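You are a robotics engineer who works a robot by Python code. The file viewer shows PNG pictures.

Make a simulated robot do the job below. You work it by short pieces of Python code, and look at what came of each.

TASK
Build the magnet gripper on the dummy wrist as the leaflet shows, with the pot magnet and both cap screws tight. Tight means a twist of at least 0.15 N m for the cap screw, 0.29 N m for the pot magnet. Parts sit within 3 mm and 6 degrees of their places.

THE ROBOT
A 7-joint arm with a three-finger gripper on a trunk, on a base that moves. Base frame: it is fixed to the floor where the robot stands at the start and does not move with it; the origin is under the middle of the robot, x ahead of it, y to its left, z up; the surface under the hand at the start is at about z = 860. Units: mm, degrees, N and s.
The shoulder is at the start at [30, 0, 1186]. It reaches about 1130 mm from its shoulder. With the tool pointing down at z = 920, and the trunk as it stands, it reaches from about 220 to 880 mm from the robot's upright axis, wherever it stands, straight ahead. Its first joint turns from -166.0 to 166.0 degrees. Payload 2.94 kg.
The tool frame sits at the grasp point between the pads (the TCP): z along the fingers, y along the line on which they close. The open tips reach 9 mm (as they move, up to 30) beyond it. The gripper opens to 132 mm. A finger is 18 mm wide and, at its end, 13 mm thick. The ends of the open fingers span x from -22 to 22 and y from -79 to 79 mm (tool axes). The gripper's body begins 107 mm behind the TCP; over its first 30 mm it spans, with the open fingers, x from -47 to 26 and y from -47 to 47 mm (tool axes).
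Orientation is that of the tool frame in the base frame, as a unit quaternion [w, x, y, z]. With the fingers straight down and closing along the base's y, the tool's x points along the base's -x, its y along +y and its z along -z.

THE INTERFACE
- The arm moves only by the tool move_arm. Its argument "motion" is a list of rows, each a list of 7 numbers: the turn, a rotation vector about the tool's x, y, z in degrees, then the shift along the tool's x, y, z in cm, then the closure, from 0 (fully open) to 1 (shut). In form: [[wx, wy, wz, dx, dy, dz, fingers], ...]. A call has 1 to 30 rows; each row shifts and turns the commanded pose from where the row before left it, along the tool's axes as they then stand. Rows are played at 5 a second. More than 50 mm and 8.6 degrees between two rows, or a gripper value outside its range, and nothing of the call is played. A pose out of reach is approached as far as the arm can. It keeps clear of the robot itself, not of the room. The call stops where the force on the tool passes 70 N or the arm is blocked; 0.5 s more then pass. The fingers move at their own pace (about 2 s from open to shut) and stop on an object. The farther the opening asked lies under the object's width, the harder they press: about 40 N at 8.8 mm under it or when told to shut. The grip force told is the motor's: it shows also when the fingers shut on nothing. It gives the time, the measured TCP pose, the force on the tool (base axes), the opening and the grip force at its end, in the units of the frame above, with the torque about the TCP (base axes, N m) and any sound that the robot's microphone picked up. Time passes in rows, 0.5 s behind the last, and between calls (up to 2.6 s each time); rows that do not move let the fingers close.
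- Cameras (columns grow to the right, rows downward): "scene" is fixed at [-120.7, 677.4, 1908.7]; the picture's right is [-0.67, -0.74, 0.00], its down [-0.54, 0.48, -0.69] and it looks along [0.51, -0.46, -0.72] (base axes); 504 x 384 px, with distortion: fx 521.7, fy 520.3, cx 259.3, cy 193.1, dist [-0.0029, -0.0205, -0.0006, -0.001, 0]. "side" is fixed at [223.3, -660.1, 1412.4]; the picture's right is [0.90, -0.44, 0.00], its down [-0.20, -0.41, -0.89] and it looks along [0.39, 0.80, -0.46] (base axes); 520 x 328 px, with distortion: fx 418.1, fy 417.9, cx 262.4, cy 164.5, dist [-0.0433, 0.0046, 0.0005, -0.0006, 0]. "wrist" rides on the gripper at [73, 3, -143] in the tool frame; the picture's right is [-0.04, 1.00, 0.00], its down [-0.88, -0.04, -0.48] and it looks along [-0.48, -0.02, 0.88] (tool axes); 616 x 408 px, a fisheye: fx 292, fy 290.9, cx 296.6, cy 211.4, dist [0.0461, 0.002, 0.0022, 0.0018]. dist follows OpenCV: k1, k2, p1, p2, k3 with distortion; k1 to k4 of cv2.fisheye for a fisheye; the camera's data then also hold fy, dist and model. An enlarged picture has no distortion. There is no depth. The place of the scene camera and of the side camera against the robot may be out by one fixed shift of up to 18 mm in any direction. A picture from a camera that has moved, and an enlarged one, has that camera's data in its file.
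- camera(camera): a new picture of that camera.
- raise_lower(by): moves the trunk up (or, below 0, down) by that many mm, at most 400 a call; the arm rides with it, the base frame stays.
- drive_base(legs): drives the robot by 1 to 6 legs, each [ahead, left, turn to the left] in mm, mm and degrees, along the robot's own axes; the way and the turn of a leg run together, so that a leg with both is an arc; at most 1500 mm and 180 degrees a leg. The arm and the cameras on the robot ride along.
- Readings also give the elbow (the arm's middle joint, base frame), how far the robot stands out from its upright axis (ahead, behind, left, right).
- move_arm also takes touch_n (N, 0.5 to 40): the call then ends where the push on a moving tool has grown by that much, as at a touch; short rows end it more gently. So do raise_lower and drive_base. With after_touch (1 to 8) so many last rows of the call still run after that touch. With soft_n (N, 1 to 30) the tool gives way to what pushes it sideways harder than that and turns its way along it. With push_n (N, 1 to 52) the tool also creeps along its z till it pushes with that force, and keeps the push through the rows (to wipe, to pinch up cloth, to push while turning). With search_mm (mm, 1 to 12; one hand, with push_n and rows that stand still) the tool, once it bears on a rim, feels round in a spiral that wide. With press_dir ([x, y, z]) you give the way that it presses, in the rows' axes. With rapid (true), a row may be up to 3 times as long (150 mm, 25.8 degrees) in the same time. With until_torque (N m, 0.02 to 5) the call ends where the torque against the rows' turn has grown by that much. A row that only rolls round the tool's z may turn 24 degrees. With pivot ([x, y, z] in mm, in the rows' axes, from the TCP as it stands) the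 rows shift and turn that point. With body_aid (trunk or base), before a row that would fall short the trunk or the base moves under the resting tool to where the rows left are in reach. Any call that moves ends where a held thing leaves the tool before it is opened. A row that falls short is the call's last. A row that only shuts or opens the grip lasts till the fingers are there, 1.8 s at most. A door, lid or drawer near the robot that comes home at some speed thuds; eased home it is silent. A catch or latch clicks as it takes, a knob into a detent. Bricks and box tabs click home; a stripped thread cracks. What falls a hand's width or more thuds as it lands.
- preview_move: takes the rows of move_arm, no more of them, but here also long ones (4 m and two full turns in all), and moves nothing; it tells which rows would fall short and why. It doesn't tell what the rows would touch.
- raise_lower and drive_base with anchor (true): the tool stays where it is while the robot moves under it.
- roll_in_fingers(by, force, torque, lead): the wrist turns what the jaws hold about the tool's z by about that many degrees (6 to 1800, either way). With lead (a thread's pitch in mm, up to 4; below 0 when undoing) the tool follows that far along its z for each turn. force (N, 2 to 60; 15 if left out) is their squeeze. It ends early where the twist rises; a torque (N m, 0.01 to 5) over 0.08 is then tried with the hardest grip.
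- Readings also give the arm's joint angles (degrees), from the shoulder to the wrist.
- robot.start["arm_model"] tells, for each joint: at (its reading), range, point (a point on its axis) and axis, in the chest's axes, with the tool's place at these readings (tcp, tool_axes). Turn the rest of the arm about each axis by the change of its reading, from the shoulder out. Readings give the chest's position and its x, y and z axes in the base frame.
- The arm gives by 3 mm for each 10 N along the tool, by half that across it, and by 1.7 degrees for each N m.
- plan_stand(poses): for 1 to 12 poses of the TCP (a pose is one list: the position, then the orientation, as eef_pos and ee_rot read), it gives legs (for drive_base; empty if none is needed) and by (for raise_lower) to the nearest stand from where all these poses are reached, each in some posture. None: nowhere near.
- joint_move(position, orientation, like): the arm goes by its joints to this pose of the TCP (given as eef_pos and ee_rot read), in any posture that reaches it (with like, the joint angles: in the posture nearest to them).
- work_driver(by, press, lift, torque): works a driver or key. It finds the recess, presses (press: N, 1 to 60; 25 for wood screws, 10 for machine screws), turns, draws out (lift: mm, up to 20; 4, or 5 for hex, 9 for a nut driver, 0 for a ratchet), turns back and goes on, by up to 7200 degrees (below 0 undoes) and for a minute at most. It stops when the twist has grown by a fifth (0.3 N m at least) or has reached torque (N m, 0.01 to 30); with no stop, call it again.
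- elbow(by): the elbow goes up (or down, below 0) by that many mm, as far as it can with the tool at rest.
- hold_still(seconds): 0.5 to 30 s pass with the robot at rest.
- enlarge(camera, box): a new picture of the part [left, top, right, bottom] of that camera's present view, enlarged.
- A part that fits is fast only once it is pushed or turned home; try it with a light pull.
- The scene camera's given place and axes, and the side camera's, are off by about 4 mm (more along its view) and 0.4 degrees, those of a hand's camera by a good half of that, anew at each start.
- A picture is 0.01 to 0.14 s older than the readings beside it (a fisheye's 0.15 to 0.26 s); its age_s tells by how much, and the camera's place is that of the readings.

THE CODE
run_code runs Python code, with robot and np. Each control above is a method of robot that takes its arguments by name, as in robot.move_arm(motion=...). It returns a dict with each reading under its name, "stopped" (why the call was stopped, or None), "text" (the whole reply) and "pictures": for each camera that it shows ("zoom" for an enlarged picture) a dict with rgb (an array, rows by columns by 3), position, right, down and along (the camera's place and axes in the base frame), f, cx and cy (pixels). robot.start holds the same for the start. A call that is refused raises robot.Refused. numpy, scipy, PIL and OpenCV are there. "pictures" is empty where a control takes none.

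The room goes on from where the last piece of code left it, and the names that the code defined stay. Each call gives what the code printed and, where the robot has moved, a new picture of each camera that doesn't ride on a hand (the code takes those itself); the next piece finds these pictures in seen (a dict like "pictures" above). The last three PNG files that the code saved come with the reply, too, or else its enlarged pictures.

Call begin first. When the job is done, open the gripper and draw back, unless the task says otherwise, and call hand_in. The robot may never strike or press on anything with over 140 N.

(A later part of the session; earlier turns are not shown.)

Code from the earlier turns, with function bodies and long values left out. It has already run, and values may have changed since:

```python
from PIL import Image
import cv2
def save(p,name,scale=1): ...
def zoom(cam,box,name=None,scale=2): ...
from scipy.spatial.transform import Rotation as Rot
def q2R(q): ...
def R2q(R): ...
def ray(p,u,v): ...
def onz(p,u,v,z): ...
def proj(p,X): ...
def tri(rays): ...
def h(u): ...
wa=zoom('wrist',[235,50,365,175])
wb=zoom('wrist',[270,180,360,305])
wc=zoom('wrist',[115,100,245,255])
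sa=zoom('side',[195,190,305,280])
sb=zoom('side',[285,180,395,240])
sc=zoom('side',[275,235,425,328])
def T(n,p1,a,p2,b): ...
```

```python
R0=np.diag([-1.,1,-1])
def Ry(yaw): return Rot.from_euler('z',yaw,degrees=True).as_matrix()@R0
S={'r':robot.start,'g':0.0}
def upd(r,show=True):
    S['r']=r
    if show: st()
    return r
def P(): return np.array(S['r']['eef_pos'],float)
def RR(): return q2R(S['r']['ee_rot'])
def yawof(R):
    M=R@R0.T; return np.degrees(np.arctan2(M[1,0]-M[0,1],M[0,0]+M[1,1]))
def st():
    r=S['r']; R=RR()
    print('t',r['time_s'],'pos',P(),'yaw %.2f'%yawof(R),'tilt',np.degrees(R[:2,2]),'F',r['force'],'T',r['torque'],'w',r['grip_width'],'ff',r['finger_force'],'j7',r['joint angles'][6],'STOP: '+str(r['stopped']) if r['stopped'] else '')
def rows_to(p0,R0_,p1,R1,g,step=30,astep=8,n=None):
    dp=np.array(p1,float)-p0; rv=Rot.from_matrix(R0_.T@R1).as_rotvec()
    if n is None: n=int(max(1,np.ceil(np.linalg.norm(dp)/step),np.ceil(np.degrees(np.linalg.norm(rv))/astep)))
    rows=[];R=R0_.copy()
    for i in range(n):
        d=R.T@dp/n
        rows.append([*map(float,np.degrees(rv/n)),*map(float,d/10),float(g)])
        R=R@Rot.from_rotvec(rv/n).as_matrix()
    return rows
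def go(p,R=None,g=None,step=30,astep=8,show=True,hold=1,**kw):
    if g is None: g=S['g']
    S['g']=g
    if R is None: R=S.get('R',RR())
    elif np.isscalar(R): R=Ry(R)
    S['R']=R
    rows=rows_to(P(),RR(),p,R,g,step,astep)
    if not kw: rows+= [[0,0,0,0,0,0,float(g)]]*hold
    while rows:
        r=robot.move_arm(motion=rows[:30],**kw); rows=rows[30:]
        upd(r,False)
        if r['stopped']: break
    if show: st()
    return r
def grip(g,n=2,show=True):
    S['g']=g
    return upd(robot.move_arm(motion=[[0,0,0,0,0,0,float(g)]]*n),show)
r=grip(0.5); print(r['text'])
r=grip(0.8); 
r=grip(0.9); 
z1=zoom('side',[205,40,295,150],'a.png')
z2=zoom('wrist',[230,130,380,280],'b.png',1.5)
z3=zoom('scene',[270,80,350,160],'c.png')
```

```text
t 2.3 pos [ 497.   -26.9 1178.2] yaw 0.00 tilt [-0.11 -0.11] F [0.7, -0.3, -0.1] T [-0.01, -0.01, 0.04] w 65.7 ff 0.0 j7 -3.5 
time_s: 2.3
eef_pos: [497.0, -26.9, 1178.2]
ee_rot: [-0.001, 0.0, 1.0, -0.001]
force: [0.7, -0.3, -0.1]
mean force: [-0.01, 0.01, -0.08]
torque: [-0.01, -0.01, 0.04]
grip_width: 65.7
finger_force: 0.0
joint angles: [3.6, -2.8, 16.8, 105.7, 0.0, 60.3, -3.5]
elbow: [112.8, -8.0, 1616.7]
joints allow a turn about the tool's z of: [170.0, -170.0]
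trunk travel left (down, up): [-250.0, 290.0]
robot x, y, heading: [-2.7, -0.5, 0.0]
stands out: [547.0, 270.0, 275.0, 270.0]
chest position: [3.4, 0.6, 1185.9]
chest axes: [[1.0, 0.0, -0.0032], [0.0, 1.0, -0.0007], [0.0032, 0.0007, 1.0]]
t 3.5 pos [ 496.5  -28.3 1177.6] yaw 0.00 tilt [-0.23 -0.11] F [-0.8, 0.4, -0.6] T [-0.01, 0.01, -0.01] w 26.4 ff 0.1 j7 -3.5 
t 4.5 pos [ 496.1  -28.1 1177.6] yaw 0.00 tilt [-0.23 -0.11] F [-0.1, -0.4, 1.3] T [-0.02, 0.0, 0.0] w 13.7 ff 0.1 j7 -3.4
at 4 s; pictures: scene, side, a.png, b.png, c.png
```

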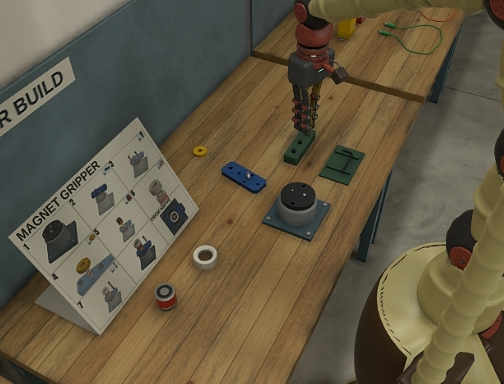

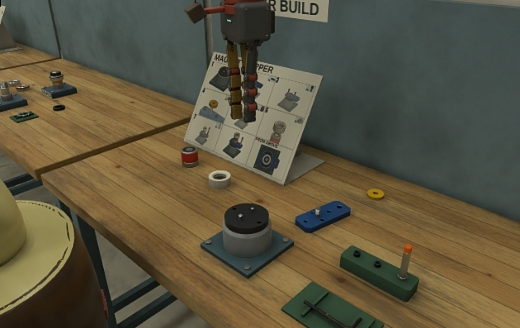

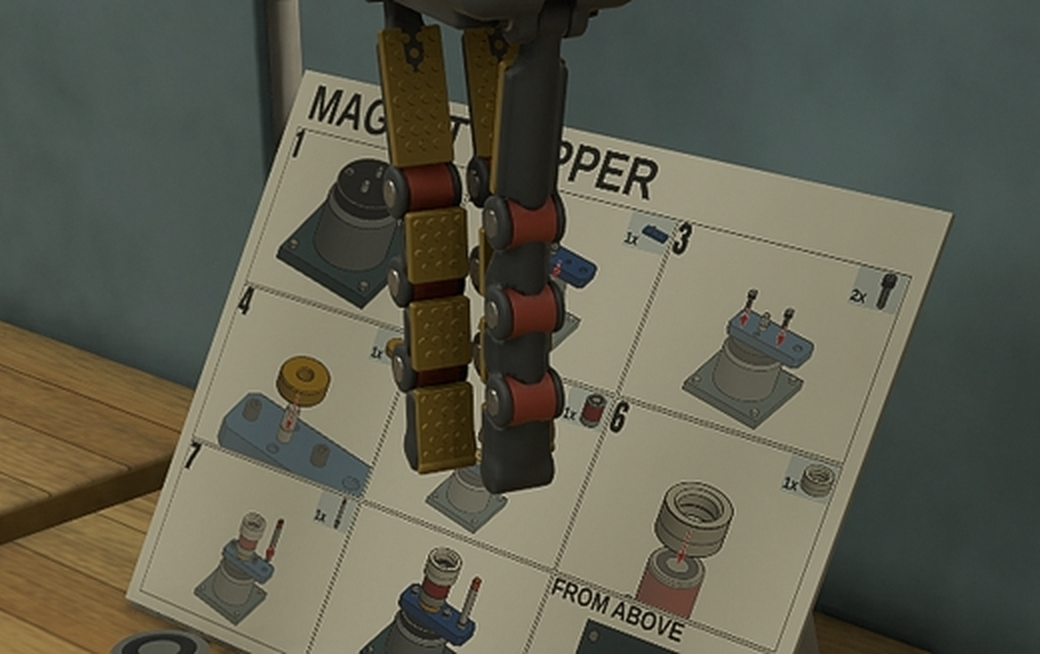

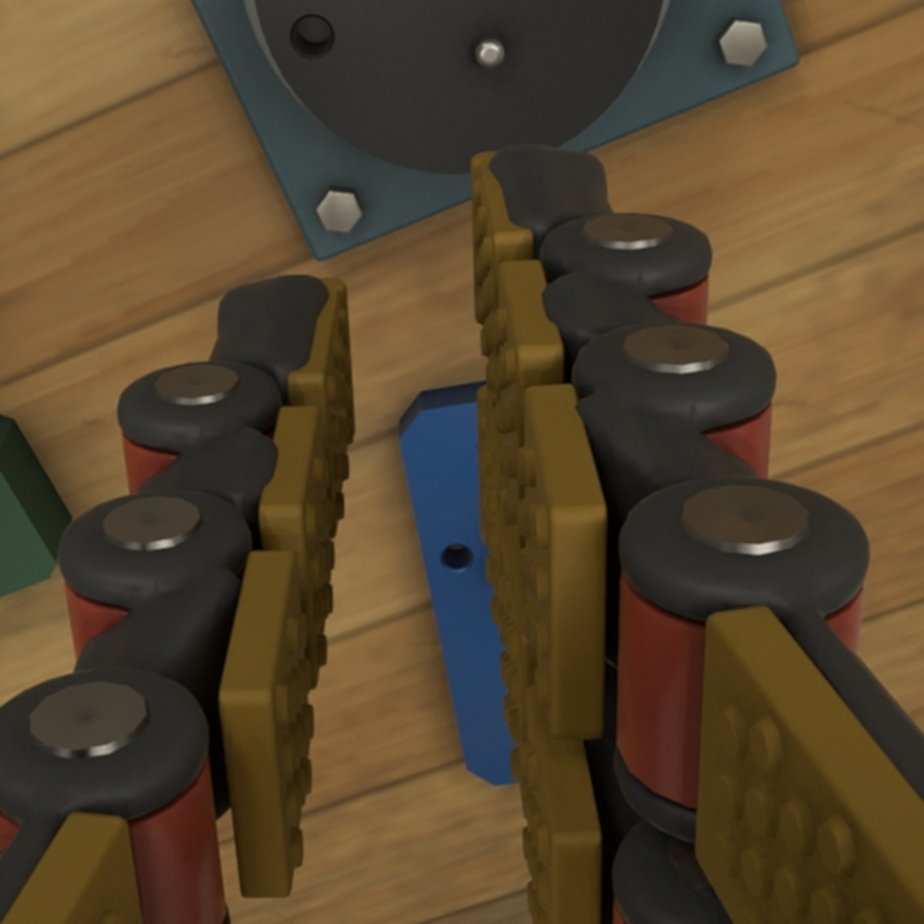

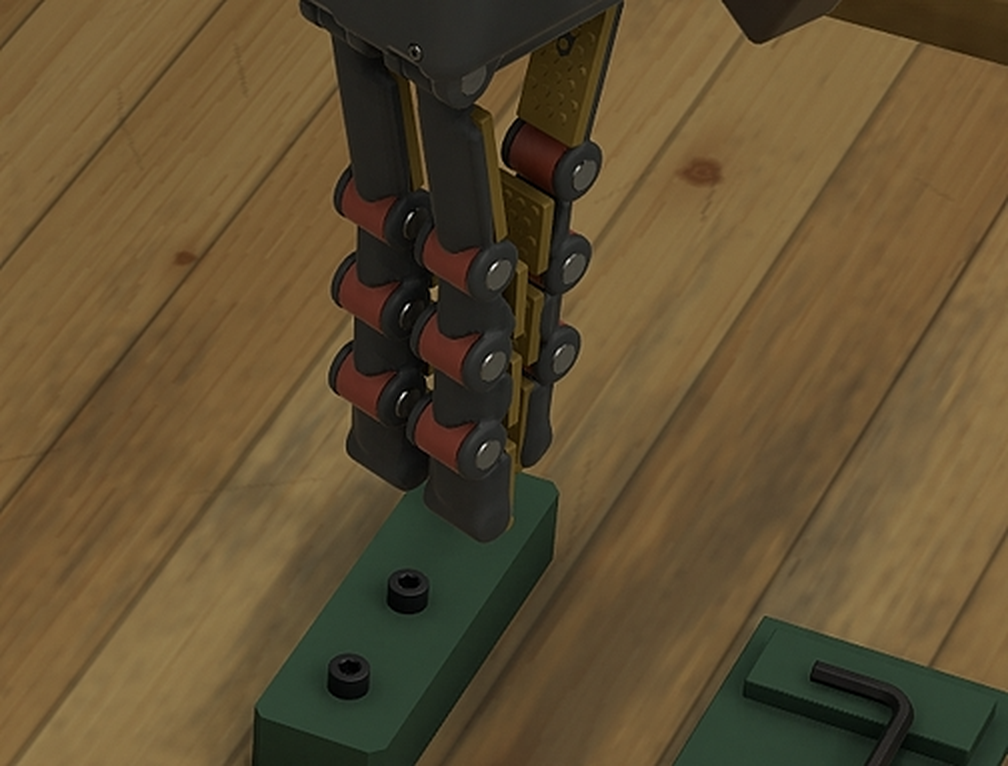

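```python
def gray(p): return cv2.cvtColor(np.asarray(p['rgb']).astype(np.uint8),cv2.COLOR_RGB2GRAY).astype(np.float32)
def match(pa,uv,pb,w=25):
    a=gray(pa);b=gray(pb);u,v=int(round(uv[0])),int(round(uv[1]))
    t=a[v-w:v+w+1,u-w:u+w+1]; m=cv2.matchTemplate(b,t,cv2.TM_CCOEFF_NORMED)
    y,x=np.unravel_index(m.argmax(),m.shape)
    def sp(l,c,r): return 0.5*(l-r)/(l-2*c+r)
    return np.array([x+w+sp(*m[y,x-1:x+2])+uv[0]-u,y+w+sp(*m[y-1:y+2,x])+uv[1]-v]),m.max()
def test():
    w=zoom('wrist',[235,50,365,175])
    uv,c=match(wa,(h(603),h(660)),w,60)
    print('   uv',uv,'cam',w['position'],'pin',onz(w,*uv,946))
print(onz(wa,h(603),h(660),946),h(603),h(660))
test()
for i in range(3):
    grip(0.9); test()
for i in range(2):
    upd(robot.hold_still(seconds=1)); test()
Image.new('RGB',(8,8)).save('a.png')
```

```text
[481.9  -23.79 946.  ] 301.25 329.75
   uv [305.62 335.89] cam [ 423.5  -24.2 1320.9] pin [482.02 -23.41 946.  ]
t 4.9 pos [ 496.2  -28.1 1177.6] yaw 0.00 tilt [-0.23 -0.11] F [0.5, 0.4, 0.8] T [0.01, -0.03, 0.03] w 13.7 ff 0.2 j7 -3.4 
   uv [305.71 336.19] cam [ 423.6  -24.3 1320.8] pin [482.18 -23.49 946.  ]
t 5.4 pos [ 496.2  -28.1 1177.6] yaw 0.00 tilt [-0.23 -0.11] F [0.0, 0.0, -0.2] T [0.01, 0.05, 0.04] w 13.7 ff 0.1 j7 -3.4 
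   uv [305.69 336.21] cam [ 423.6  -24.3 1320.8] pin [482.19 -23.5  946.  ]
t 5.9 pos [ 496.2  -28.1 1177.6] yaw 0.00 tilt [-0.23 -0.11] F [-0.5, 0.4, 0.5] T [-0.02, -0.02, -0.03] w 13.7 ff 0.0 j7 -3.4 
   uv [305.7  336.16] cam [ 423.6  -24.3 1320.9] pin [482.19 -23.49 946.  ]
t 6.9 pos [ 496.2  -28.1 1177.6] yaw 0.00 tilt [-0.23 -0.11] F [-0.9, -0.1, 0.1] T [0.0, -0.01, 0.02] w 13.7 ff 0.0 j7 -3.4 
   uv [305.69 336.21] cam [ 423.6  -24.3 1320.8] pin [482.19 -23.5  946.  ]
t 7.9 pos [ 496.2  -28.1 1177.6] yaw 0.00 tilt [-0.23 -0.11] F [-0.1, -0.3, -0.1] T [-0.04, 0.0, 0.01] w 13.7 ff 0.1 j7 -3.4 
   uv [305.7  336.19] cam [ 423.6  -24.3 1320.8] pin [482.18 -23.49 946.  ]
at 8 s; pictures: scene, side, a.png
```

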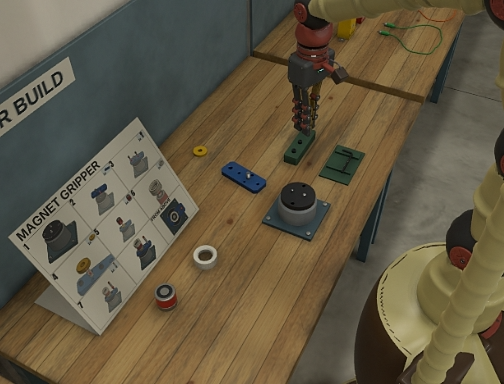

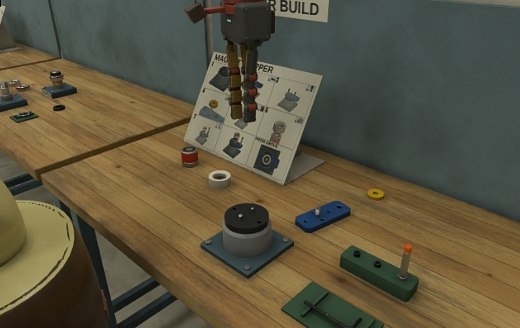

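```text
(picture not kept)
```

```python
from scipy.ndimage import map_coordinates, gaussian_filter1d
from scipy.optimize import least_squares
BASE={c:robot.camera(camera=c)['pictures'][c] for c in ['side','scene']}
def look(cam,X,size,name=None,scale=1.5):
    p=robot.camera(camera=cam)['pictures'][cam] if cam=='wrist' else BASE[cam]
    H,W=p['rgb'].shape[:2]
    uv=proj(p,X); dist=np.linalg.norm(np.array(X)-p['position']); s=max(size/dist*p['f']/2,12)
    if cam=='wrist': sx=sy=s
    else: sx=s*W/H; sy=s
    box=[max(0,uv[0]-sx),max(0,uv[1]-sy),min(W,uv[0]+sx),min(H,uv[1]+sy)]
    z=zoom(cam,box,name,scale); z=dict(z); z['tcp']=P(); z['Rt']=RR(); z['cam']=cam
    return z
def camR(p): return np.array([p['right'],p['down'],p['along']],float).T
grip(0.0)
FC=np.array([498.,-18,937])
CAL=[]
for yaw,z,off in [(0,1080,30),(70,1080,30),(140,1100,40),(-70,1080,30),(-140,1100,40),(-70,1020,20),(0,1020,60)]:
    R=Ry(yaw); p=FC-R[:,0]*off; p[2]=z
    go(p,R,hold=3)
    w=look('wrist',FC,190); CAL.append(w)
    print('   cam in tool',w['Rt'].T@(w['position']-w['tcp']),Rot.from_matrix(w['Rt'].T@camR(w)).as_rotvec(degrees=True))
Image.fromarray(np.vstack([np.hstack([cv2.resize(c['rgb'],(400,400)) for c in CAL[:3]]),np.hstack([cv2.resize(c['rgb'],(400,400)) for c in CAL[3:6]])])).save('a.png')
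```

```text
t 10.1 pos [ 496.1  -28.2 1177.4] yaw 0.00 tilt [-0.34 -0.11] F [-0.8, -0.1, -0.3] T [0.02, 0.0, 0.0] w 131.7 ff 0.1 j7 -3.4 
t 11.6 pos [ 528.6  -18.4 1080.3] yaw -0.11 tilt [0.46 0.23] F [-0.6, 0.6, -0.3] T [0.0, 0.0, -0.01] w 131.7 ff 0.2 j7 -2.4 
   cam in tool [  72.25    3.23 -144.17] [-21.77 -22.94  90.24]
t 14.1 pos [ 509.3   11.2 1078.7] yaw 69.89 tilt [-0.06 -0.32] F [1.0, 0.0, 0.4] T [-0.03, -0.02, 0.04] w 131.7 ff 0.0 j7 -68.3 
   cam in tool [  73.22    3.91 -145.7 ] [-21.91 -22.84  90.28]
t 16.6 pos [ 468.     7.2 1100.7] yaw 140.27 tilt [-0.32  0.12] F [-0.2, -0.1, 0.0] T [0.02, -0.02, 0.0] w 131.7 ff 0.1 j7 -139.6 
   cam in tool [  73.05    3.27 -143.41] [-21.92 -22.98  90.37]
t 18.1 pos [ 474.8   -4.5 1095.5] yaw 172.09 tilt [ 0.09 -0.35] F [0.0, 0.3, -0.7] T [0.0, 0.01, -0.02] w 131.7 ff 0.1 j7 -172.3 
   cam in tool [  73.98    2.52 -143.41] [-21.91 -22.93  90.4 ]
t 19.0 pos [ 475.2   -4.2 1096.3] yaw 172.55 tilt [-0.02 -0.34] F [0.6, 0.9, 0.2] T [-0.02, -0.01, 0.0] w 131.7 ff 0.0 j7 -172.6 
   cam in tool [  71.81    2.78 -144.86] [-21.8  -22.82  90.36]
t 19.3 pos [ 475.5   -4.1 1096.2] yaw 172.55 tilt [-0.02 -0.34] F [0.6, -0.2, -0.2] T [0.0, 0.0, 0.02] w 131.7 ff 0.0 j7 -172.6 
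   cam in tool [  71.91    2.76 -144.86] [-21.8  -22.81  90.37]
t 24.4 pos [ 557.7  -18.4 1019.4] yaw -0.11 tilt [0.   0.11] F [-0.1, 0.3, 0.5] T [-0.01, -0.04, 0.01] w 131.7 ff 0.0 j7 -2.4 
   cam in tool [  73.3     2.14 -144.  ] [-21.96 -23.    90.36]
at 24 s; pictures: scene, side, a.png
```

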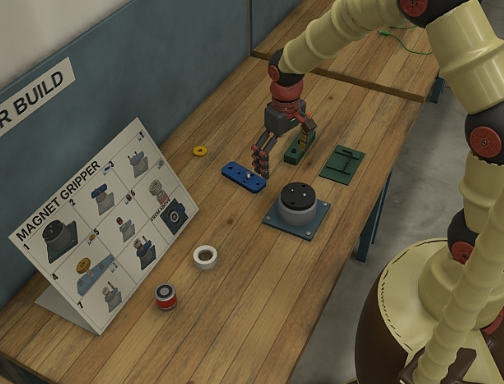

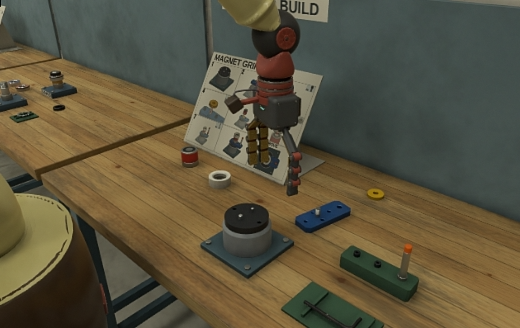

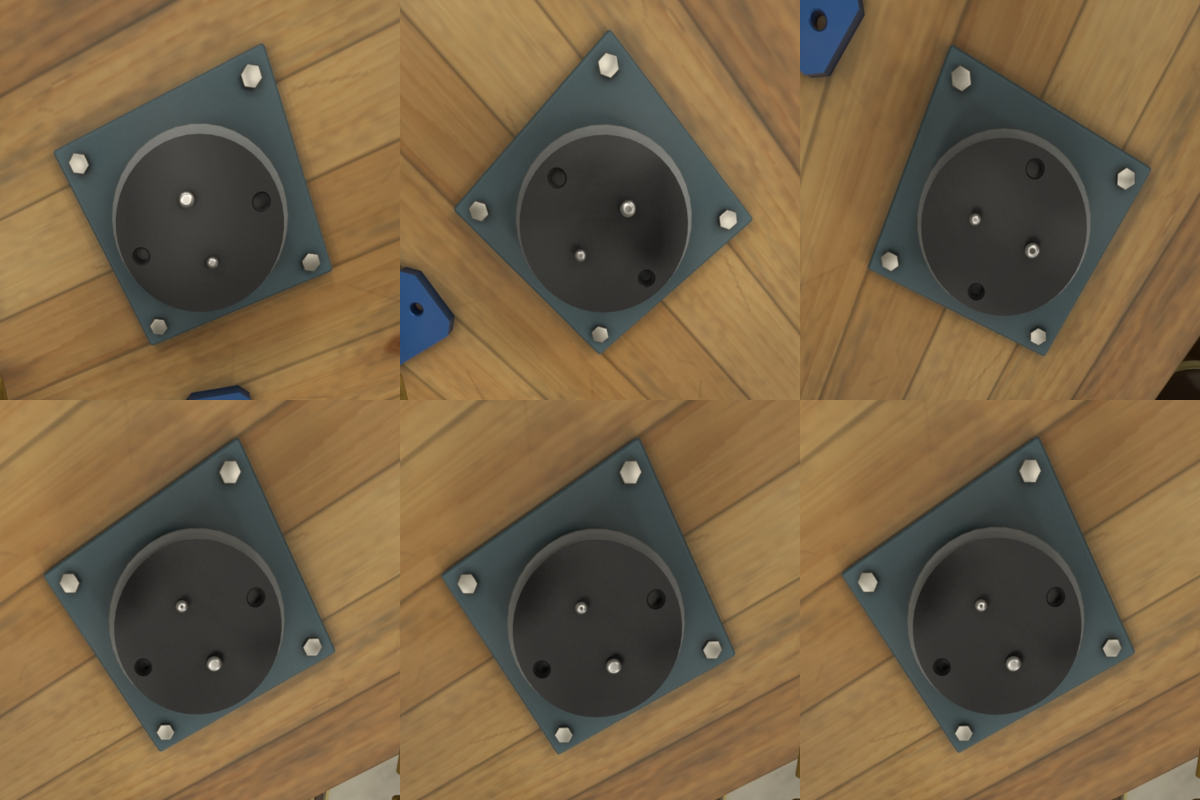

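```python
def path_rows(p0,Ra,p1,Rb,g,step=30,astep=8):
    ya,yb=yawof(Ra),yawof(Rb)
    if abs(yb-ya)>150:
        pm=(np.array(p0)+np.array(p1))/2; Rm=Ry((ya+yb)/2)
        return rows_to(np.array(p0,float),Ra,pm,Rm,g,step,astep)+rows_to(pm,Rm,p1,Rb,g,step,astep)
    return rows_to(np.array(p0,float),Ra,p1,Rb,g,step,astep)
def go(p,R=None,g=None,step=30,astep=8,show=True,hold=2,**kw):
    if g is None: g=S['g']
    S['g']=g
    if R is None: R=S.get('R',RR())
    elif np.isscalar(R): R=Ry(R)
    S['R']=R
    rows=path_rows(P(),RR(),p,R,g,step,astep)
    if not kw: rows+= [[0,0,0,0,0,0,float(g)]]*hold
    while rows:
        r=robot.move_arm(motion=rows[:30],**kw); rows=rows[30:]
        upd(r,False)
        if r['stopped']: break
    if show: st()
    return r
for yaw,z,off in [(-70,1080,30),(-140,1100,40),(-70,1020,20),(-70,1020,70)]:
    R=Ry(yaw); p=FC-R[:,0]*off; p[2]=z
    go(p,R,hold=3)
    w=look('wrist',FC,190); CAL.append(w)
    print('   cam in tool',w['Rt'].T@(w['position']-w['tcp']),Rot.from_matrix(w['Rt'].T@camR(w)).as_rotvec(degrees=True))
def projN(p,X):
    d=np.asarray(X,float)-p['position']; c=d@camR(p)
    return np.stack([p['cx']+p['f']*c[...,0]/c[...,2],p['cy']+p['f']*c[...,1]/c[...,2]],-1)
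def ortho(p,C,half,res=0.2,name=None,grid=5,marks=()):
    n=int(2*half/res); a=(np.arange(n)-(n-1)/2)*res
    # picture: right = -y, up = +x
    X=np.stack([C[0]-a[:,None]+0*a[None,:],C[1]-a[None,:]+0*a[:,None],np.full((n,n),C[2])],-1)
    uv=projN(p,X).astype(np.float32)
    im=cv2.remap(np.asarray(p['rgb']).astype(np.uint8),uv[...,0],uv[...,1],cv2.INTER_CUBIC)
    if name: Image.fromarray(im).save(name)
    return im
def circ(p,C,r,w=1.5,sign=0,arc=(0,360),ch=None,it=3,fixr=False,n=72,keep=0.7):
    img=np.asarray(p['rgb']).astype(np.float32); img=img.mean(2) if ch is None else img@np.array(ch,np.float32)
    C=np.array(C,float)
    for k in range(it):
        th=np.radians(np.linspace(arc[0],arc[1],n,endpoint=False)); ww=w if k==0 else max(w*0.6**k,min(w,0.5))
        s=np.linspace(-ww,ww,61); rr=r+s
        X=C+np.stack([np.cos(th)[:,None]*rr,np.sin(th)[:,None]*rr,0*th[:,None]*rr],-1)
        uv=projN(p,X); pr=map_coordinates(img,[uv[...,1],uv[...,0]],order=1,mode='nearest')
        mmpx=np.linalg.norm(C-p['position'])/p['f']
        g=gaussian_filter1d(pr,max(1,0.8*mmpx/(s[1]-s[0])),axis=1,order=1,mode='nearest')
        g=np.abs(g) if sign==0 else g*sign
        i=g.argmax(1); sg=g.max(1); ok=(i>0)&(i<60)&(sg>=np.quantile(sg,1-keep)*0.5)
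        pts=C[:2]+np.stack([np.cos(th),np.sin(th)],-1)[ok]*rr[i][ok,None]
        f=lambda x: np.linalg.norm(pts-x[:2],axis=1)-(r if fixr else x[2])
        o=least_squares(f,[C[0],C[1],r],loss='cauchy',f_scale=0.12)
        C[:2]=o.x[:2]; r=r if fixr else o.x[2]
    return C,float(r),float(np.median(np.abs(f(o.x)))),int(ok.sum())
ims=[ortho(c,FC,55,0.3) for c in CAL]
Image.fromarray(np.vstack([np.hstack([ims[i] for i in (0,1,2,3)]),np.hstack([ims[i] for i in (6,7,8,9)])])).save('a.png')
```

```text
t 26.9 pos [ 507.4  -46.8 1080.5] yaw -69.96 tilt [-0.2  -0.28] F [0.9, -0.3, 0.5] T [0.03, -0.01, 0.0] w 131.7 ff 0.0 j7 64.5 
   cam in tool [  72.5     1.97 -146.16] [-21.96 -22.71  90.4 ]
t 29.6 pos [ 467.8  -44.8 1101.7] yaw -140.01 tilt [0.11 0.04] F [-0.2, 0.4, 0.2] T [-0.05, -0.04, 0.01] w 131.7 ff 0.0 j7 134.2 
   cam in tool [  72.83    1.96 -142.76] [-22.02 -22.72  90.36]
t 32.0 pos [ 503.2  -34.3 1019.5] yaw -70.05 tilt [0.13 0.19] F [-0.3, -0.2, 0.0] T [-0.02, 0.01, 0.03] w 131.7 ff 0.0 j7 65.3 
   cam in tool [  72.03    3.41 -144.12] [-21.81 -22.78  90.45]
t 33.1 pos [ 524.3  -84.5 1018.8] yaw -70.21 tilt [-0.2  -0.28] F [-0.4, -0.3, 1.3] T [-0.02, 0.04, -0.03] w 131.7 ff 0.1 j7 60.6 
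   cam in tool [  73.35    2.6  -142.37] [-21.93 -22.79  90.17]
at 33 s; pictures: scene, side, a.png
```

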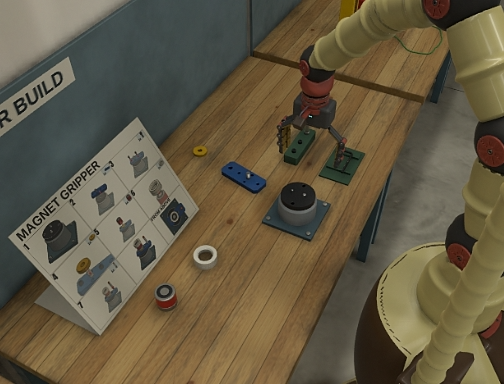

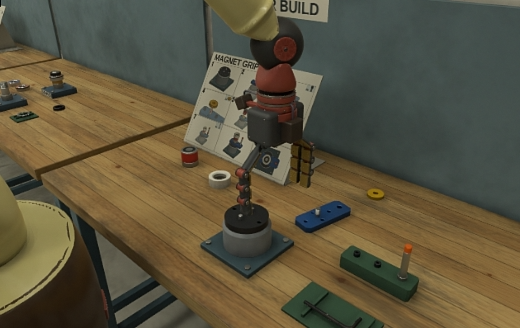

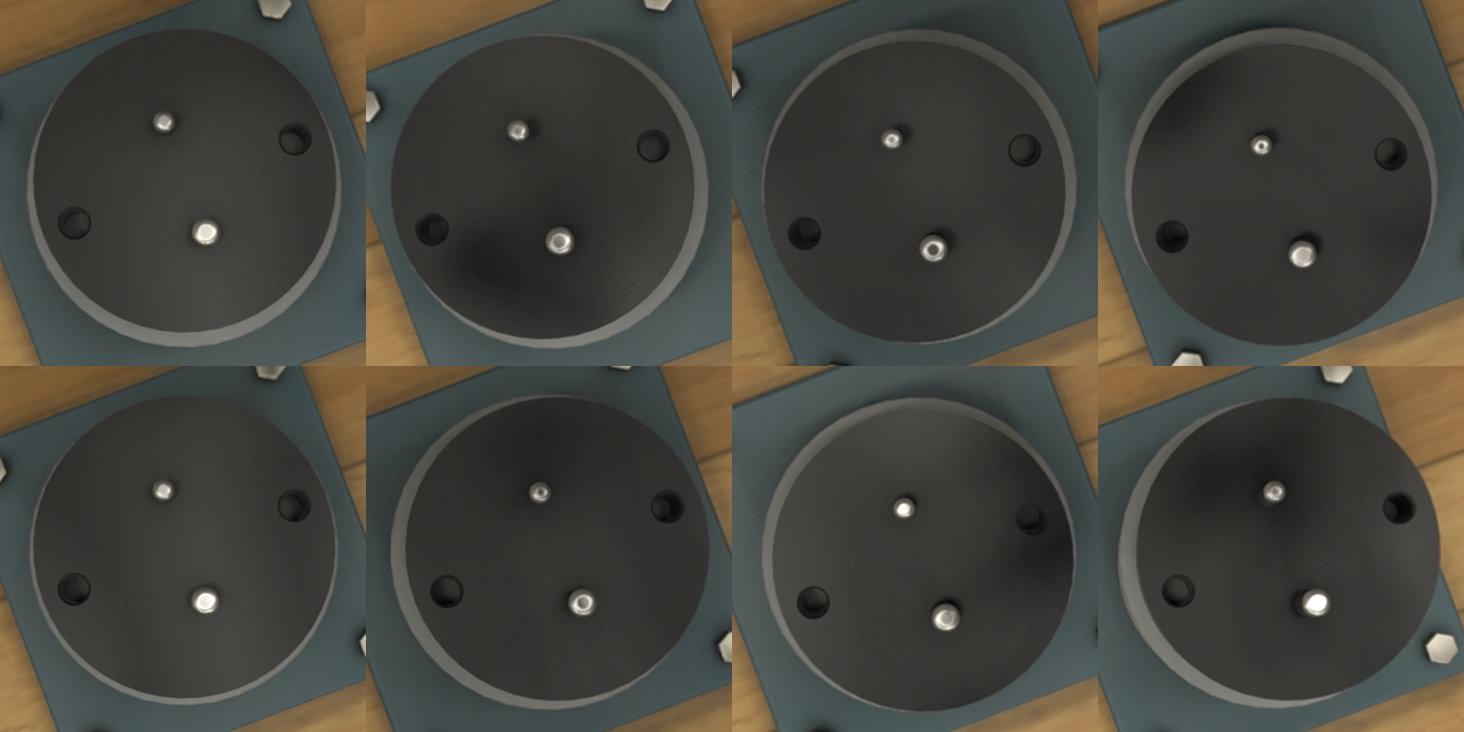

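```python
def blob(p,C,half,fn,res=0.1):
    im=ortho(p,C,half,res).astype(np.float32); m=fn(im).astype(np.uint8)
    n,lab,stt,cen=cv2.connectedComponentsWithStats(m)
    if n<2: return None
    k=1+stt[1:,4].argmax(); mm=(lab==k).astype(np.uint8)
    cs,_=cv2.findContours(mm,cv2.RETR_EXTERNAL,cv2.CHAIN_APPROX_NONE); hull=cv2.convexHull(cs[0]); M=cv2.moments(hull)
    c=(im.shape[0]-1)/2
    return np.array([C[0]-(M['m01']/M['m00']-c)*res,C[1]-(M['m10']/M['m00']-c)*res,C[2]]),np.sqrt(M['m00']/np.pi)*res
init={'hp':[486.,15,937],'hm':[511.,-51,937],'bp':[482.5,-24,946],'sp':[514.5,-12,946],'b1':[466,-92,874],'b2':[425,15,874],'b3':[572,-51,874],'b4':[531.5,56,874]}
OBS=[]
for i,c in enumerate(CAL+[wa]):
    out=[]
    for k,C in init.items():
        C=np.array(C,float)
        if k in('hp','hm'):
            best=None
            for dx in(-2.5,0,2.5):
                for dy in(-2.5,0,2.5):
                    try: o=circ(c,C+[dx,dy,0],4.8,1.5,sign=1)
                    except Exception: continue
                    if abs(o[1]-4.8)<0.5 and (best is None or o[2]/o[3]<best[2]/best[3]): best=o
            if best is None: continue
            X,r=best[0],best[1]
        else:
            b=blob(c,C,11,lambda im:(im[...,0]>0.5*(np.median(im[...,0])+np.quantile(im[...,0],0.97)))&(im[...,2]>0.7*im[...,0]))
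            if b is None: continue
            X,r=b
        out.append((k,X[:2].round(1).tolist(),round(r,1))); OBS.append((i,k,projN(c,X),r))
    print(i,out)
```

```text
0 [('hp', [486.0, 14.5], 5.0), ('hm', [511.2, -51.6], 5.0), ('bp', [481.9, -24.7], np.float64(3.0)), ('sp', [514.2, -12.2], np.float64(2.6)), ('b1', [465.8, -92.8], np.float64(5.5)), ('b2', [424.9, 14.6], np.float64(5.5)), ('b3', [573.3, -52.1], np.float64(5.6)), ('b4', [531.6, 55.5], np.float64(5.2))]
1 [('hp', [484.1, 17.1], 5.0), ('hm', [509.2, -49.3], 5.0), ('bp', [480.0, -22.4], np.float64(3.3)), ('sp', [512.5, -10.1], np.float64(2.6)), ('b1', [463.1, -90.2], np.float64(5.5)), ('b2', [422.3, 17.5], np.float64(5.5)), ('b3', [570.5, -49.6], np.float64(5.5)), ('b4', [529.5, 58.1], np.float64(5.4))]
2 [('hp', [482.9, 15.1], 5.0), ('hm', [507.8, -50.9], 5.0), ('bp', [479.0, -24.1], np.float64(3.2)), ('sp', [511.2, -11.8], np.float64(2.5)), ('b1', [461.8, -91.5], np.float64(5.5)), ('b2', [421.2, 15.9], np.float64(5.5)), ('b3', [568.8, -51.2], np.float64(5.4)), ('b4', [528.0, 56.2], np.float64(5.3))]
3 [('hp', [481.9, 14.6], 4.9), ('hm', [506.6, -51.0], 5.0), ('bp', [478.1, -24.2], np.float64(3.2)), ('sp', [510.2, -12.1], np.float64(2.6)), ('b1', [460.7, -91.6], np.float64(5.6)), ('b2', [420.4, 15.2], np.float64(5.5)), ('b3', [567.4, -51.6], np.float64(5.4)), ('b4', [527.1, 55.3], np.float64(5.4))]
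4 [('hp', [482.5, 14.1], 4.6), ('hm', [513.7, -53.8], 4.7), ('bp', [476.8, -24.3], np.float64(3.2)), ('sp', [509.3, -12.0], np.float64(2.7)), ('b1', [460.1, -92.5], np.float64(5.5)), ('b2', [419.0, 15.5], np.float64(5.5)), ('b3', [567.8, -51.7], np.float64(5.5)), ('b4', [526.7, 56.5], np.float64(5.5))]
5 [('hp', [482.3, 14.8], 4.9), ('hm', [507.5, -51.2], 5.0), ('bp', [478.6, -24.3], np.float64(3.2)), ('sp', [510.9, -12.0], np.float64(2.6)), ('b1', [461.5, -92.2], np.float64(5.6)), ('b2', [420.5, 15.3], np.float64(5.6)), ('b3', [568.8, -51.5], np.float64(5.4)), ('b4', [527.9, 56.0], np.float64(5.5))]
6 [('hp', [485.9, 14.6], 5.0), ('hm', [511.0, -51.3], 5.0), ('bp', [482.0, -24.5], np.float64(3.0)), ('sp', [514.1, -12.2], np.float64(2.5)), ('b1', [465.5, -92.4], np.float64(5.5)), ('b2', [424.8, 14.8], np.float64(5.5)), ('b3', [572.6, -51.8], np.float64(5.7)), ('b4', [530.9, 55.4], np.float64(5.1))]
7 [('hp', [485.3, 12.6], 5.0), ('hm', [510.7, -53.6], 5.0), ('bp', [481.4, -26.5], np.float64(3.2)), ('sp', [513.9, -14.0], np.float64(2.8)), ('b1', [464.8, -95.0], np.float64(5.5)), ('b2', [423.4, 12.6], np.float64(5.5)), ('b3', [572.1, -53.8], np.float64(5.5)), ('b4', [530.3, 53.9], np.float64(5.2))]
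8 [('hp', [481.9, 12.5], 5.0), ('hm', [506.6, -52.9], 4.5), ('bp', [478.1, -26.3], np.float64(3.2)), ('sp', [510.3, -14.2], np.float64(2.6)), ('b1', [461.2, -94.4], np.float64(5.6)), ('b2', [420.3, 12.8], np.float64(5.5)), ('b3', [568.1, -53.6], np.float64(5.4)), ('b4', [527.1, 53.4], np.float64(5.4))]
9 [('hp', [485.4, 12.7], 5.0), ('hm', [510.4, -53.5], 4.9), ('bp', [481.3, -26.2], np.float64(3.0)), ('sp', [513.7, -13.9], np.float64(2.8)), ('b1', [464.5, -94.2], np.float64(5.5)), ('b2', [423.9, 13.3], np.float64(5.5)), ('b3', [571.6, -54.1], np.float64(5.3)), ('b4', [530.6, 53.8], np.float64(5.2))]
10 [('hp', [483.9, 14.3], 4.9), ('hm', [508.9, -51.3], 5.0), ('bp', [480.0, -24.4], np.float64(2.9)), ('sp', [512.0, -12.2], np.float64(2.6)), ('b1', [463.2, -92.6], np.float64(5.5)), ('b2', [422.8, 14.2], np.float64(5.4)), ('b3', [569.9, -52.0], np.float64(5.4)), ('b4', [529.0, 54.6], np.float64(5.3))]
11 [('hp', [485.5, 15.3], 5.0), ('hm', [510.6, -50.7], 5.0), ('bp', [481.4, -23.9], np.float64(3.0)), ('sp', [513.6, -11.6], np.float64(2.7)), ('b1', [464.6, -91.7], np.float64(5.5)), ('b2', [423.8, 15.6], np.float64(5.4)), ('b3', [571.9, -51.0], np.float64(5.6)), ('b4', [531.1, 56.4], np.float64(5.6))]
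at 33 s; pictures: none, as the robot has not moved
```

```python
VIEWS=CAL+[wa]
OB=[o for o in OBS if not(o[1] in('hp','hm') and o[3]<4.85) and not(o[1]=='b4' and o[3]<5.35)]
keys=list(init)
def corr(p,x):
    q=dict(p); Rc=camR(p); Rn=Rc@Rot.from_rotvec(np.radians(x[3:6])).as_matrix()
    q['position']=np.array(p['position'])+Rc@x[:3]; q['right'],q['down'],q['along']=Rn.T; return q
def res(x,full=False):
    out=[]; V=[corr(v,x[:6]) for v in VIEWS]; F=x[6:6+3*len(keys)].reshape(-1,3); D=x[6+3*len(keys):].reshape(-1,3)
    for i,k,uv,r in OB:
        X=F[keys.index(k)]+D[i]; v=V[i]; dist=np.linalg.norm(X-v['position'])
        out+=list((projN(v,X)-uv)*dist/v['f']/0.12)
    out+=list(D.ravel()/0.3)+list(x[:3]/3)+list(x[3:6]/0.3)
    return np.array(out)
x0=np.r_[np.zeros(6),np.array([init[k] for k in keys]).ravel(),np.zeros(3*len(VIEWS))]
o=least_squares(res,x0,loss='soft_l1'); HE=o.x[:6]
cov=np.linalg.inv(o.jac.T@o.jac)
print('HE',HE,np.sqrt(np.diag(cov))[:6]); FE=dict(zip(keys,o.x[6:30].reshape(-1,3)))
for k in FE: print(k,FE[k])
print(o.x[30:].reshape(-1,3)); print('rms',np.sqrt(np.mean(res(o.x)[:2*len(OB)]**2))*0.12)
cit=np.array([w['Rt'].T@(w['position']-w['tcp']) for w in CAL]); print(cit.mean(0),cit.std(0))
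rit=Rot.from_matrix([w['Rt'].T@camR(w) for w in CAL]).mean(); print(rit.as_matrix().T)
```

```text
HE [-0.12 -0.52  0.38  0.34 -0.17  0.35] [0.3  1.47 2.67 0.05 0.16 0.3 ]
hp [484.17  14.54 937.52]
hm [508.65 -51.32 937.59]
bp [479.93 -24.35 945.94]
sp [512.18 -12.32 945.83]
b1 [462.53 -92.26 872.68]
b2 [422.41  15.51 872.54]
b3 [570.13 -52.37 872.32]
b4 [529.89  55.61 872.2 ]
[[ 0.09 -0.4   0.03]
 [-0.41  0.    0.8 ]
 [ 0.72 -0.77 -0.26]
 [-0.22  0.19 -2.15]
 [-0.26  0.22  1.84]
 [ 0.85  0.2   0.32]
 [ 0.36 -0.07  0.03]
 [ 0.62 -0.02  0.56]
 [-0.35 -0.42 -0.54]
 [ 0.49 -0.17 -0.06]
 [-0.62  1.46 -1.1 ]
 [-1.16  0.27 -0.02]]
rms 0.13623449648278416
[  72.75    2.78 -144.17] [0.67 0.6  1.11]
[[-0.04  1.    0.  ]
 [-0.88 -0.04 -0.48]
 [-0.47 -0.02  0.88]]
at 33 s; pictures: none, as the robot has not moved
```

```python
CIT=np.array([72.8,2.8,-143.8]); RIT=rit.as_matrix()
def fx(p): return corr(p,HE)
def rel(d=(0,0,0),dyaw=0,g=None,n=None,show=True,hold=2,step=30,rv=None,**kw):
    """shift d in base axes (mm), turn about the vertical, from the commanded pose"""
    if g is None: g=S['g']
    S['g']=g; Ra=S['R']; Rb=Rot.from_euler('z',dyaw,degrees=True).as_matrix()@Ra
    if rv is not None: Rb=Rot.from_rotvec(rv,degrees=True).as_matrix()@Rb
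    rows=rows_to(np.zeros(3),Ra,np.array(d,float),Rb,g,step=step,n=n); S['R']=Rb
    if not kw: rows+=[[0,0,0,0,0,0,float(g)]]*hold
    return upd(robot.move_arm(motion=rows,**kw),show)
def meas():
    w=fx(look('wrist',FC,130))
    a=circ(w,FE['hp'],5,2,sign=1)[0]; b=circ(w,FE['hm'],5,2,sign=1)[0]
    return w,a,b
go([503,-34,1020],-70)
w0,a,b=meas(); ref=(w0,a,b)
def track(w):
    # true camera shift from the fixed holes, keeping the reported orientation
    out=[]
    for k in('hp','hm'):
        c=circ(w,FE[k],5,2,sign=1)[0]; out.append(c)
    s=np.linalg.norm(FE['hp']-FE['hm'])/np.linalg.norm(out[0]-out[1]); m=(out[0]+out[1])/2
    cam=(FE['hp']+FE['hm'])/2+(w['position']-m)*s
    return cam, projN(w,m)
print(track(w0),w0['position'])
for d in [(0,0,0),(0.5,0,0),(0.5,0,0),(-1,0,0),(0,0.5,0),(0,0.5,0),(0,-1,0),(0,0,-10),(0,0,10)]:
    rel(d,show=False); w=fx(look('wrist',FC,130)); t=track(w)
    print(d,'vis',t[0],'cam',w['position'],'tcp',P(),'tilt cam',np.degrees((camR(w)@RIT.T)[:2,2]),'tcp',np.degrees(RR()[:2,2]))
```

```text
t 34.3 pos [ 500.3  -33.9 1019.3] yaw -70.05 tilt [0.07 0.09] F [-0.2, 0.2, 0.0] T [-0.03, -0.01, -0.02] w 131.7 ff 0.2 j7 65.5 
(array([ 478.13,   34.18, 1163.77]), array([296.06, 344.82])) [ 477.51   33.23 1162.62]
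(0, 0, 0) vis [ 477.1    34.14 1162.26] cam [ 477.1    33.73 1163.32] tcp [ 500.6  -34.8 1020.9] tilt cam [0.  0.3] tcp [0.16 0.03]
(0.5, 0, 0) vis [ 478.22   34.8  1162.16] cam [ 478.2    35.33 1163.32] tcp [ 500.3  -35.2 1020.8] tilt cam [-0.01  0.31] tcp [0.16 0.03]
(0.5, 0, 0) vis [ 479.56   34.67 1163.51] cam [ 480.3    34.73 1163.12] tcp [ 502.7  -35.2 1020.2] tilt cam [-0.05  0.37] tcp [0. 0.]
(-1, 0, 0) vis [ 479.45   34.75 1163.51] cam [ 480.1    34.73 1163.22] tcp [ 502.6  -35.3 1020.2] tilt cam [-0.04  0.37] tcp [0.16 0.03]
(0, 0.5, 0) vis [ 479.13   35.54 1162.66] cam [ 477.9    34.93 1163.02] tcp [ 502.3  -34.8 1020.2] tilt cam [-0.06  0.3 ] tcp [0. 0.]
(0, 0.5, 0) vis [ 479.63   35.56 1163.43] cam [ 478.4    34.83 1163.52] tcp [ 501.4  -32.3 1020.6] tilt cam [-0.05  0.31] tcp [0.16 0.03]
(0, -1, 0) vis [ 480.21   35.3  1164.13] cam [ 479.91   35.53 1163.92] tcp [ 501.8  -32.4 1021.1] tilt cam [-0.05  0.37] tcp [0.16 0.03]
(0, 0, -10) vis [ 481.11   35.14 1153.08] cam [ 480.01   35.83 1154.42] tcp [ 504.   -33.6 1011.6] tilt cam [0.02 0.37] tcp [0.16 0.03]
(0, 0, 10) vis [ 478.64   35.48 1166.5 ] cam [ 479.5    34.63 1164.52] tcp [ 502.6  -33.1 1020.6] tilt cam [-0.08  0.32] tcp [0. 0.]
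at 41 s; pictures: scene, side, 106_zoom.png, 109_zoom.png, 112_zoom.png
```

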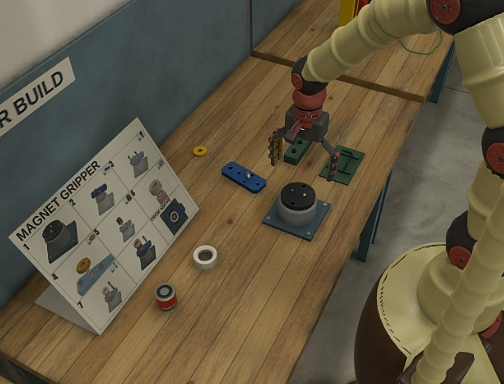

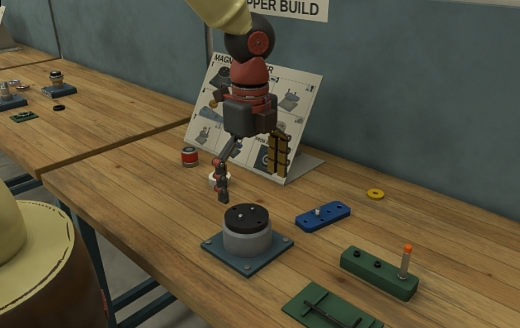

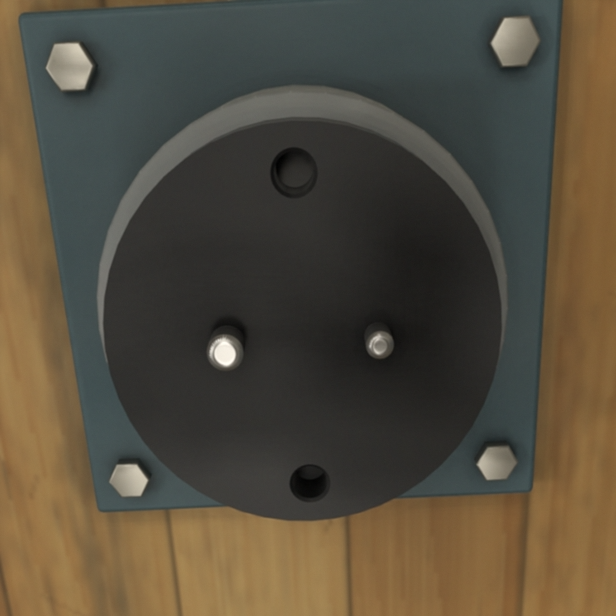

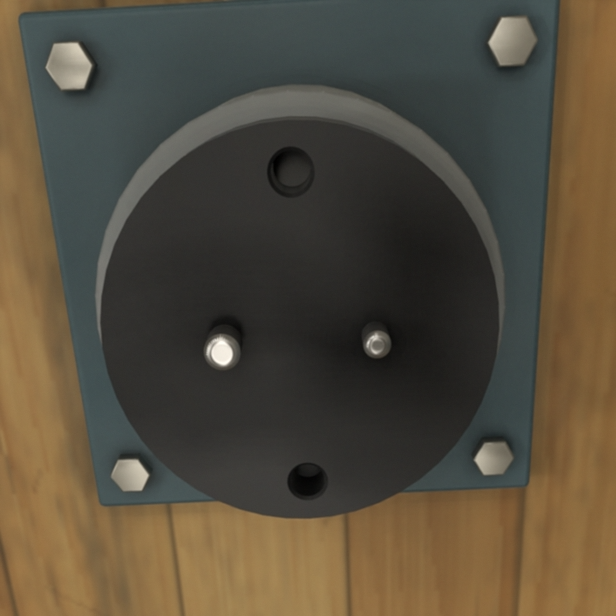

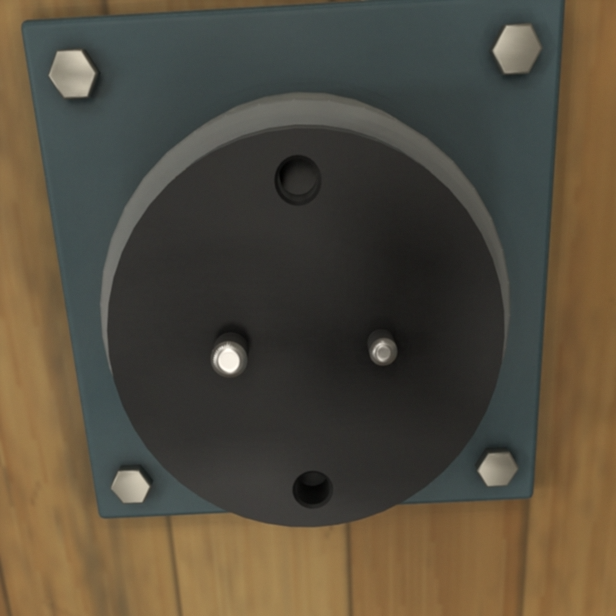

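```python
def blank(): Image.new('RGB',(4,4)).save('x.png')
X0=P()+RR()@np.array([0,-72,-15.])
def box_for(cam,X,size):
    p=BASE[cam]; H,W=p['rgb'].shape[:2]; uv=proj(p,X); s=size/np.linalg.norm(X-p['position'])*p['f']/2
    return [uv[0]-s*W/H,uv[1]-s,uv[0]+s*W/H,uv[1]+s]
bs={c:box_for(c,X0,130) for c in('side','scene')}
ref={c:zoom(c,bs[c]) for c in bs}
Image.fromarray(np.hstack([ref['side']['rgb'],ref['scene']['rgb'][:ref['side']['rgb'].shape[0]]])).save('a.png')
print([projN(ref[c],X0) for c in ref])
def truth():
    rs=[]
    for c in bs:
        z=zoom(c,bs[c]); uv,q=match(ref[c],projN(ref[c],X0),z,18); rs.append(ray(z,*uv))
    return tri(rs)[0]-X0
last=truth(); lp=P()
for d in [(0,0,0),(0,0,0),(1,0,0),(1,0,0),(0,0,0),(-1,0,0),(-1,0,0),(-1,0,0),(0,1,0),(0,1,0),(0,-1,0),(0,-1,0),(0,0,-1),(0,0,-1),(0,0,2),(0,0,0)]:
    rel(d,show=False,hold=3); t=truth(); print(d,'true step',t-last,'true',t,'read',P()-lp,S['r']['joint angles']); last=t
```

```text
[array([261.31, 162.03]), array([252.76, 190.49])]
(0, 0, 0) true step [0.   0.05 0.  ] true [ 0.02  0.04 -0.05] read [-0.5  0.   0.2] [4.3, 3.0, 29.2, 106.8, 0.1, 40.7, 65.2]
(0, 0, 0) true step [-0.06  0.01  0.08] true [-0.04  0.06  0.03] read [-0.5  0.   0.2] [4.3, 3.0, 29.2, 106.8, 0.1, 40.7, 65.2]
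(1, 0, 0) true step [1.3  0.71 0.41] true [1.26 0.76 0.44] read [0.6 1.  0.7] [4.2, 3.1, 29.1, 106.7, 0.1, 40.8, 65.3]
(1, 0, 0) true step [ 1.69  0.05 -0.38] true [2.95 0.82 0.06] read [1.4 0.2 0.6] [4.2, 3.4, 29.1, 106.4, 0.1, 40.8, 65.3]
(0, 0, 0) true step [ 0.05 -0.04 -0.08] true [ 3.    0.78 -0.02] read [1.6 0.2 0.6] [4.2, 3.4, 29.1, 106.4, 0.1, 40.8, 65.3]
(-1, 0, 0) true step [-2.02 -0.24  0.2 ] true [0.98 0.54 0.18] read [-0.2  0.3  1.2] [4.2, 3.1, 29.2, 106.7, 0.1, 40.7, 65.2]
(-1, 0, 0) true step [-1.04 -0.17  0.37] true [-0.05  0.37  0.55] read [-1.3 -0.9 -0.3] [4.3, 3.0, 29.2, 106.8, 0.1, 40.7, 65.2]
(-1, 0, 0) true step [-0.26 -0.87  0.6 ] true [-0.32 -0.51  1.15] read [-0.7 -1.3  1.1] [4.4, 2.9, 29.1, 106.9, 0.2, 40.8, 65.1]
(0, 1, 0) true step [-2.91 12.98 15.83] true [-3.23 12.47 16.98] read [-0.8  1.2  2.1] [4.1, 2.9, 29.2, 106.9, 0.1, 40.7, 65.4]
(0, 1, 0) true step [  2.21 -10.22 -15.79] true [-1.01  2.25  1.2 ] read [-1.7  1.4  1.5] [4.0, 2.8, 29.2, 107.0, 0.1, 40.8, 65.4]
(0, -1, 0) true step [-2.63 10.04 15.69] true [-3.64 12.28 16.89] read [-2.7  0.5  0. ] [4.1, 2.9, 29.2, 107.0, 0.2, 40.7, 65.3]
(0, -1, 0) true step [ 1.41 -0.73 -0.52] true [-2.23 11.55 16.37] read [-0.9  1.1  0.7] [4.2, 3.0, 29.2, 106.8, 0.1, 40.7, 65.2]
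(0, 0, -1) true step [  2.47 -10.74 -16.25] true [0.24 0.81 0.12] read [-0.8  1.1  0.7] [4.2, 3.0, 29.2, 106.8, 0.1, 40.7, 65.3]
(0, 0, -1) true step [-0.6  -0.66 -1.81] true [-0.35  0.15 -1.69] read [-1.5 -0.3 -1.7] [4.2, 3.1, 29.3, 106.9, 0.1, 40.4, 65.2]
(0, 0, 2) true step [0.59 0.37 2.14] true [0.24 0.52 0.45] read [-0.7  0.2  0.9] [4.2, 3.0, 29.2, 106.8, 0.1, 40.7, 65.2]
(0, 0, 0) true step [-0.09  0.03  0.1 ] true [0.15 0.54 0.55] read [-0.8  0.3  0.9] [4.2, 3.0, 29.2, 106.8, 0.1, 40.7, 65.2]
at 55 s; pictures: scene, side, a.png
```

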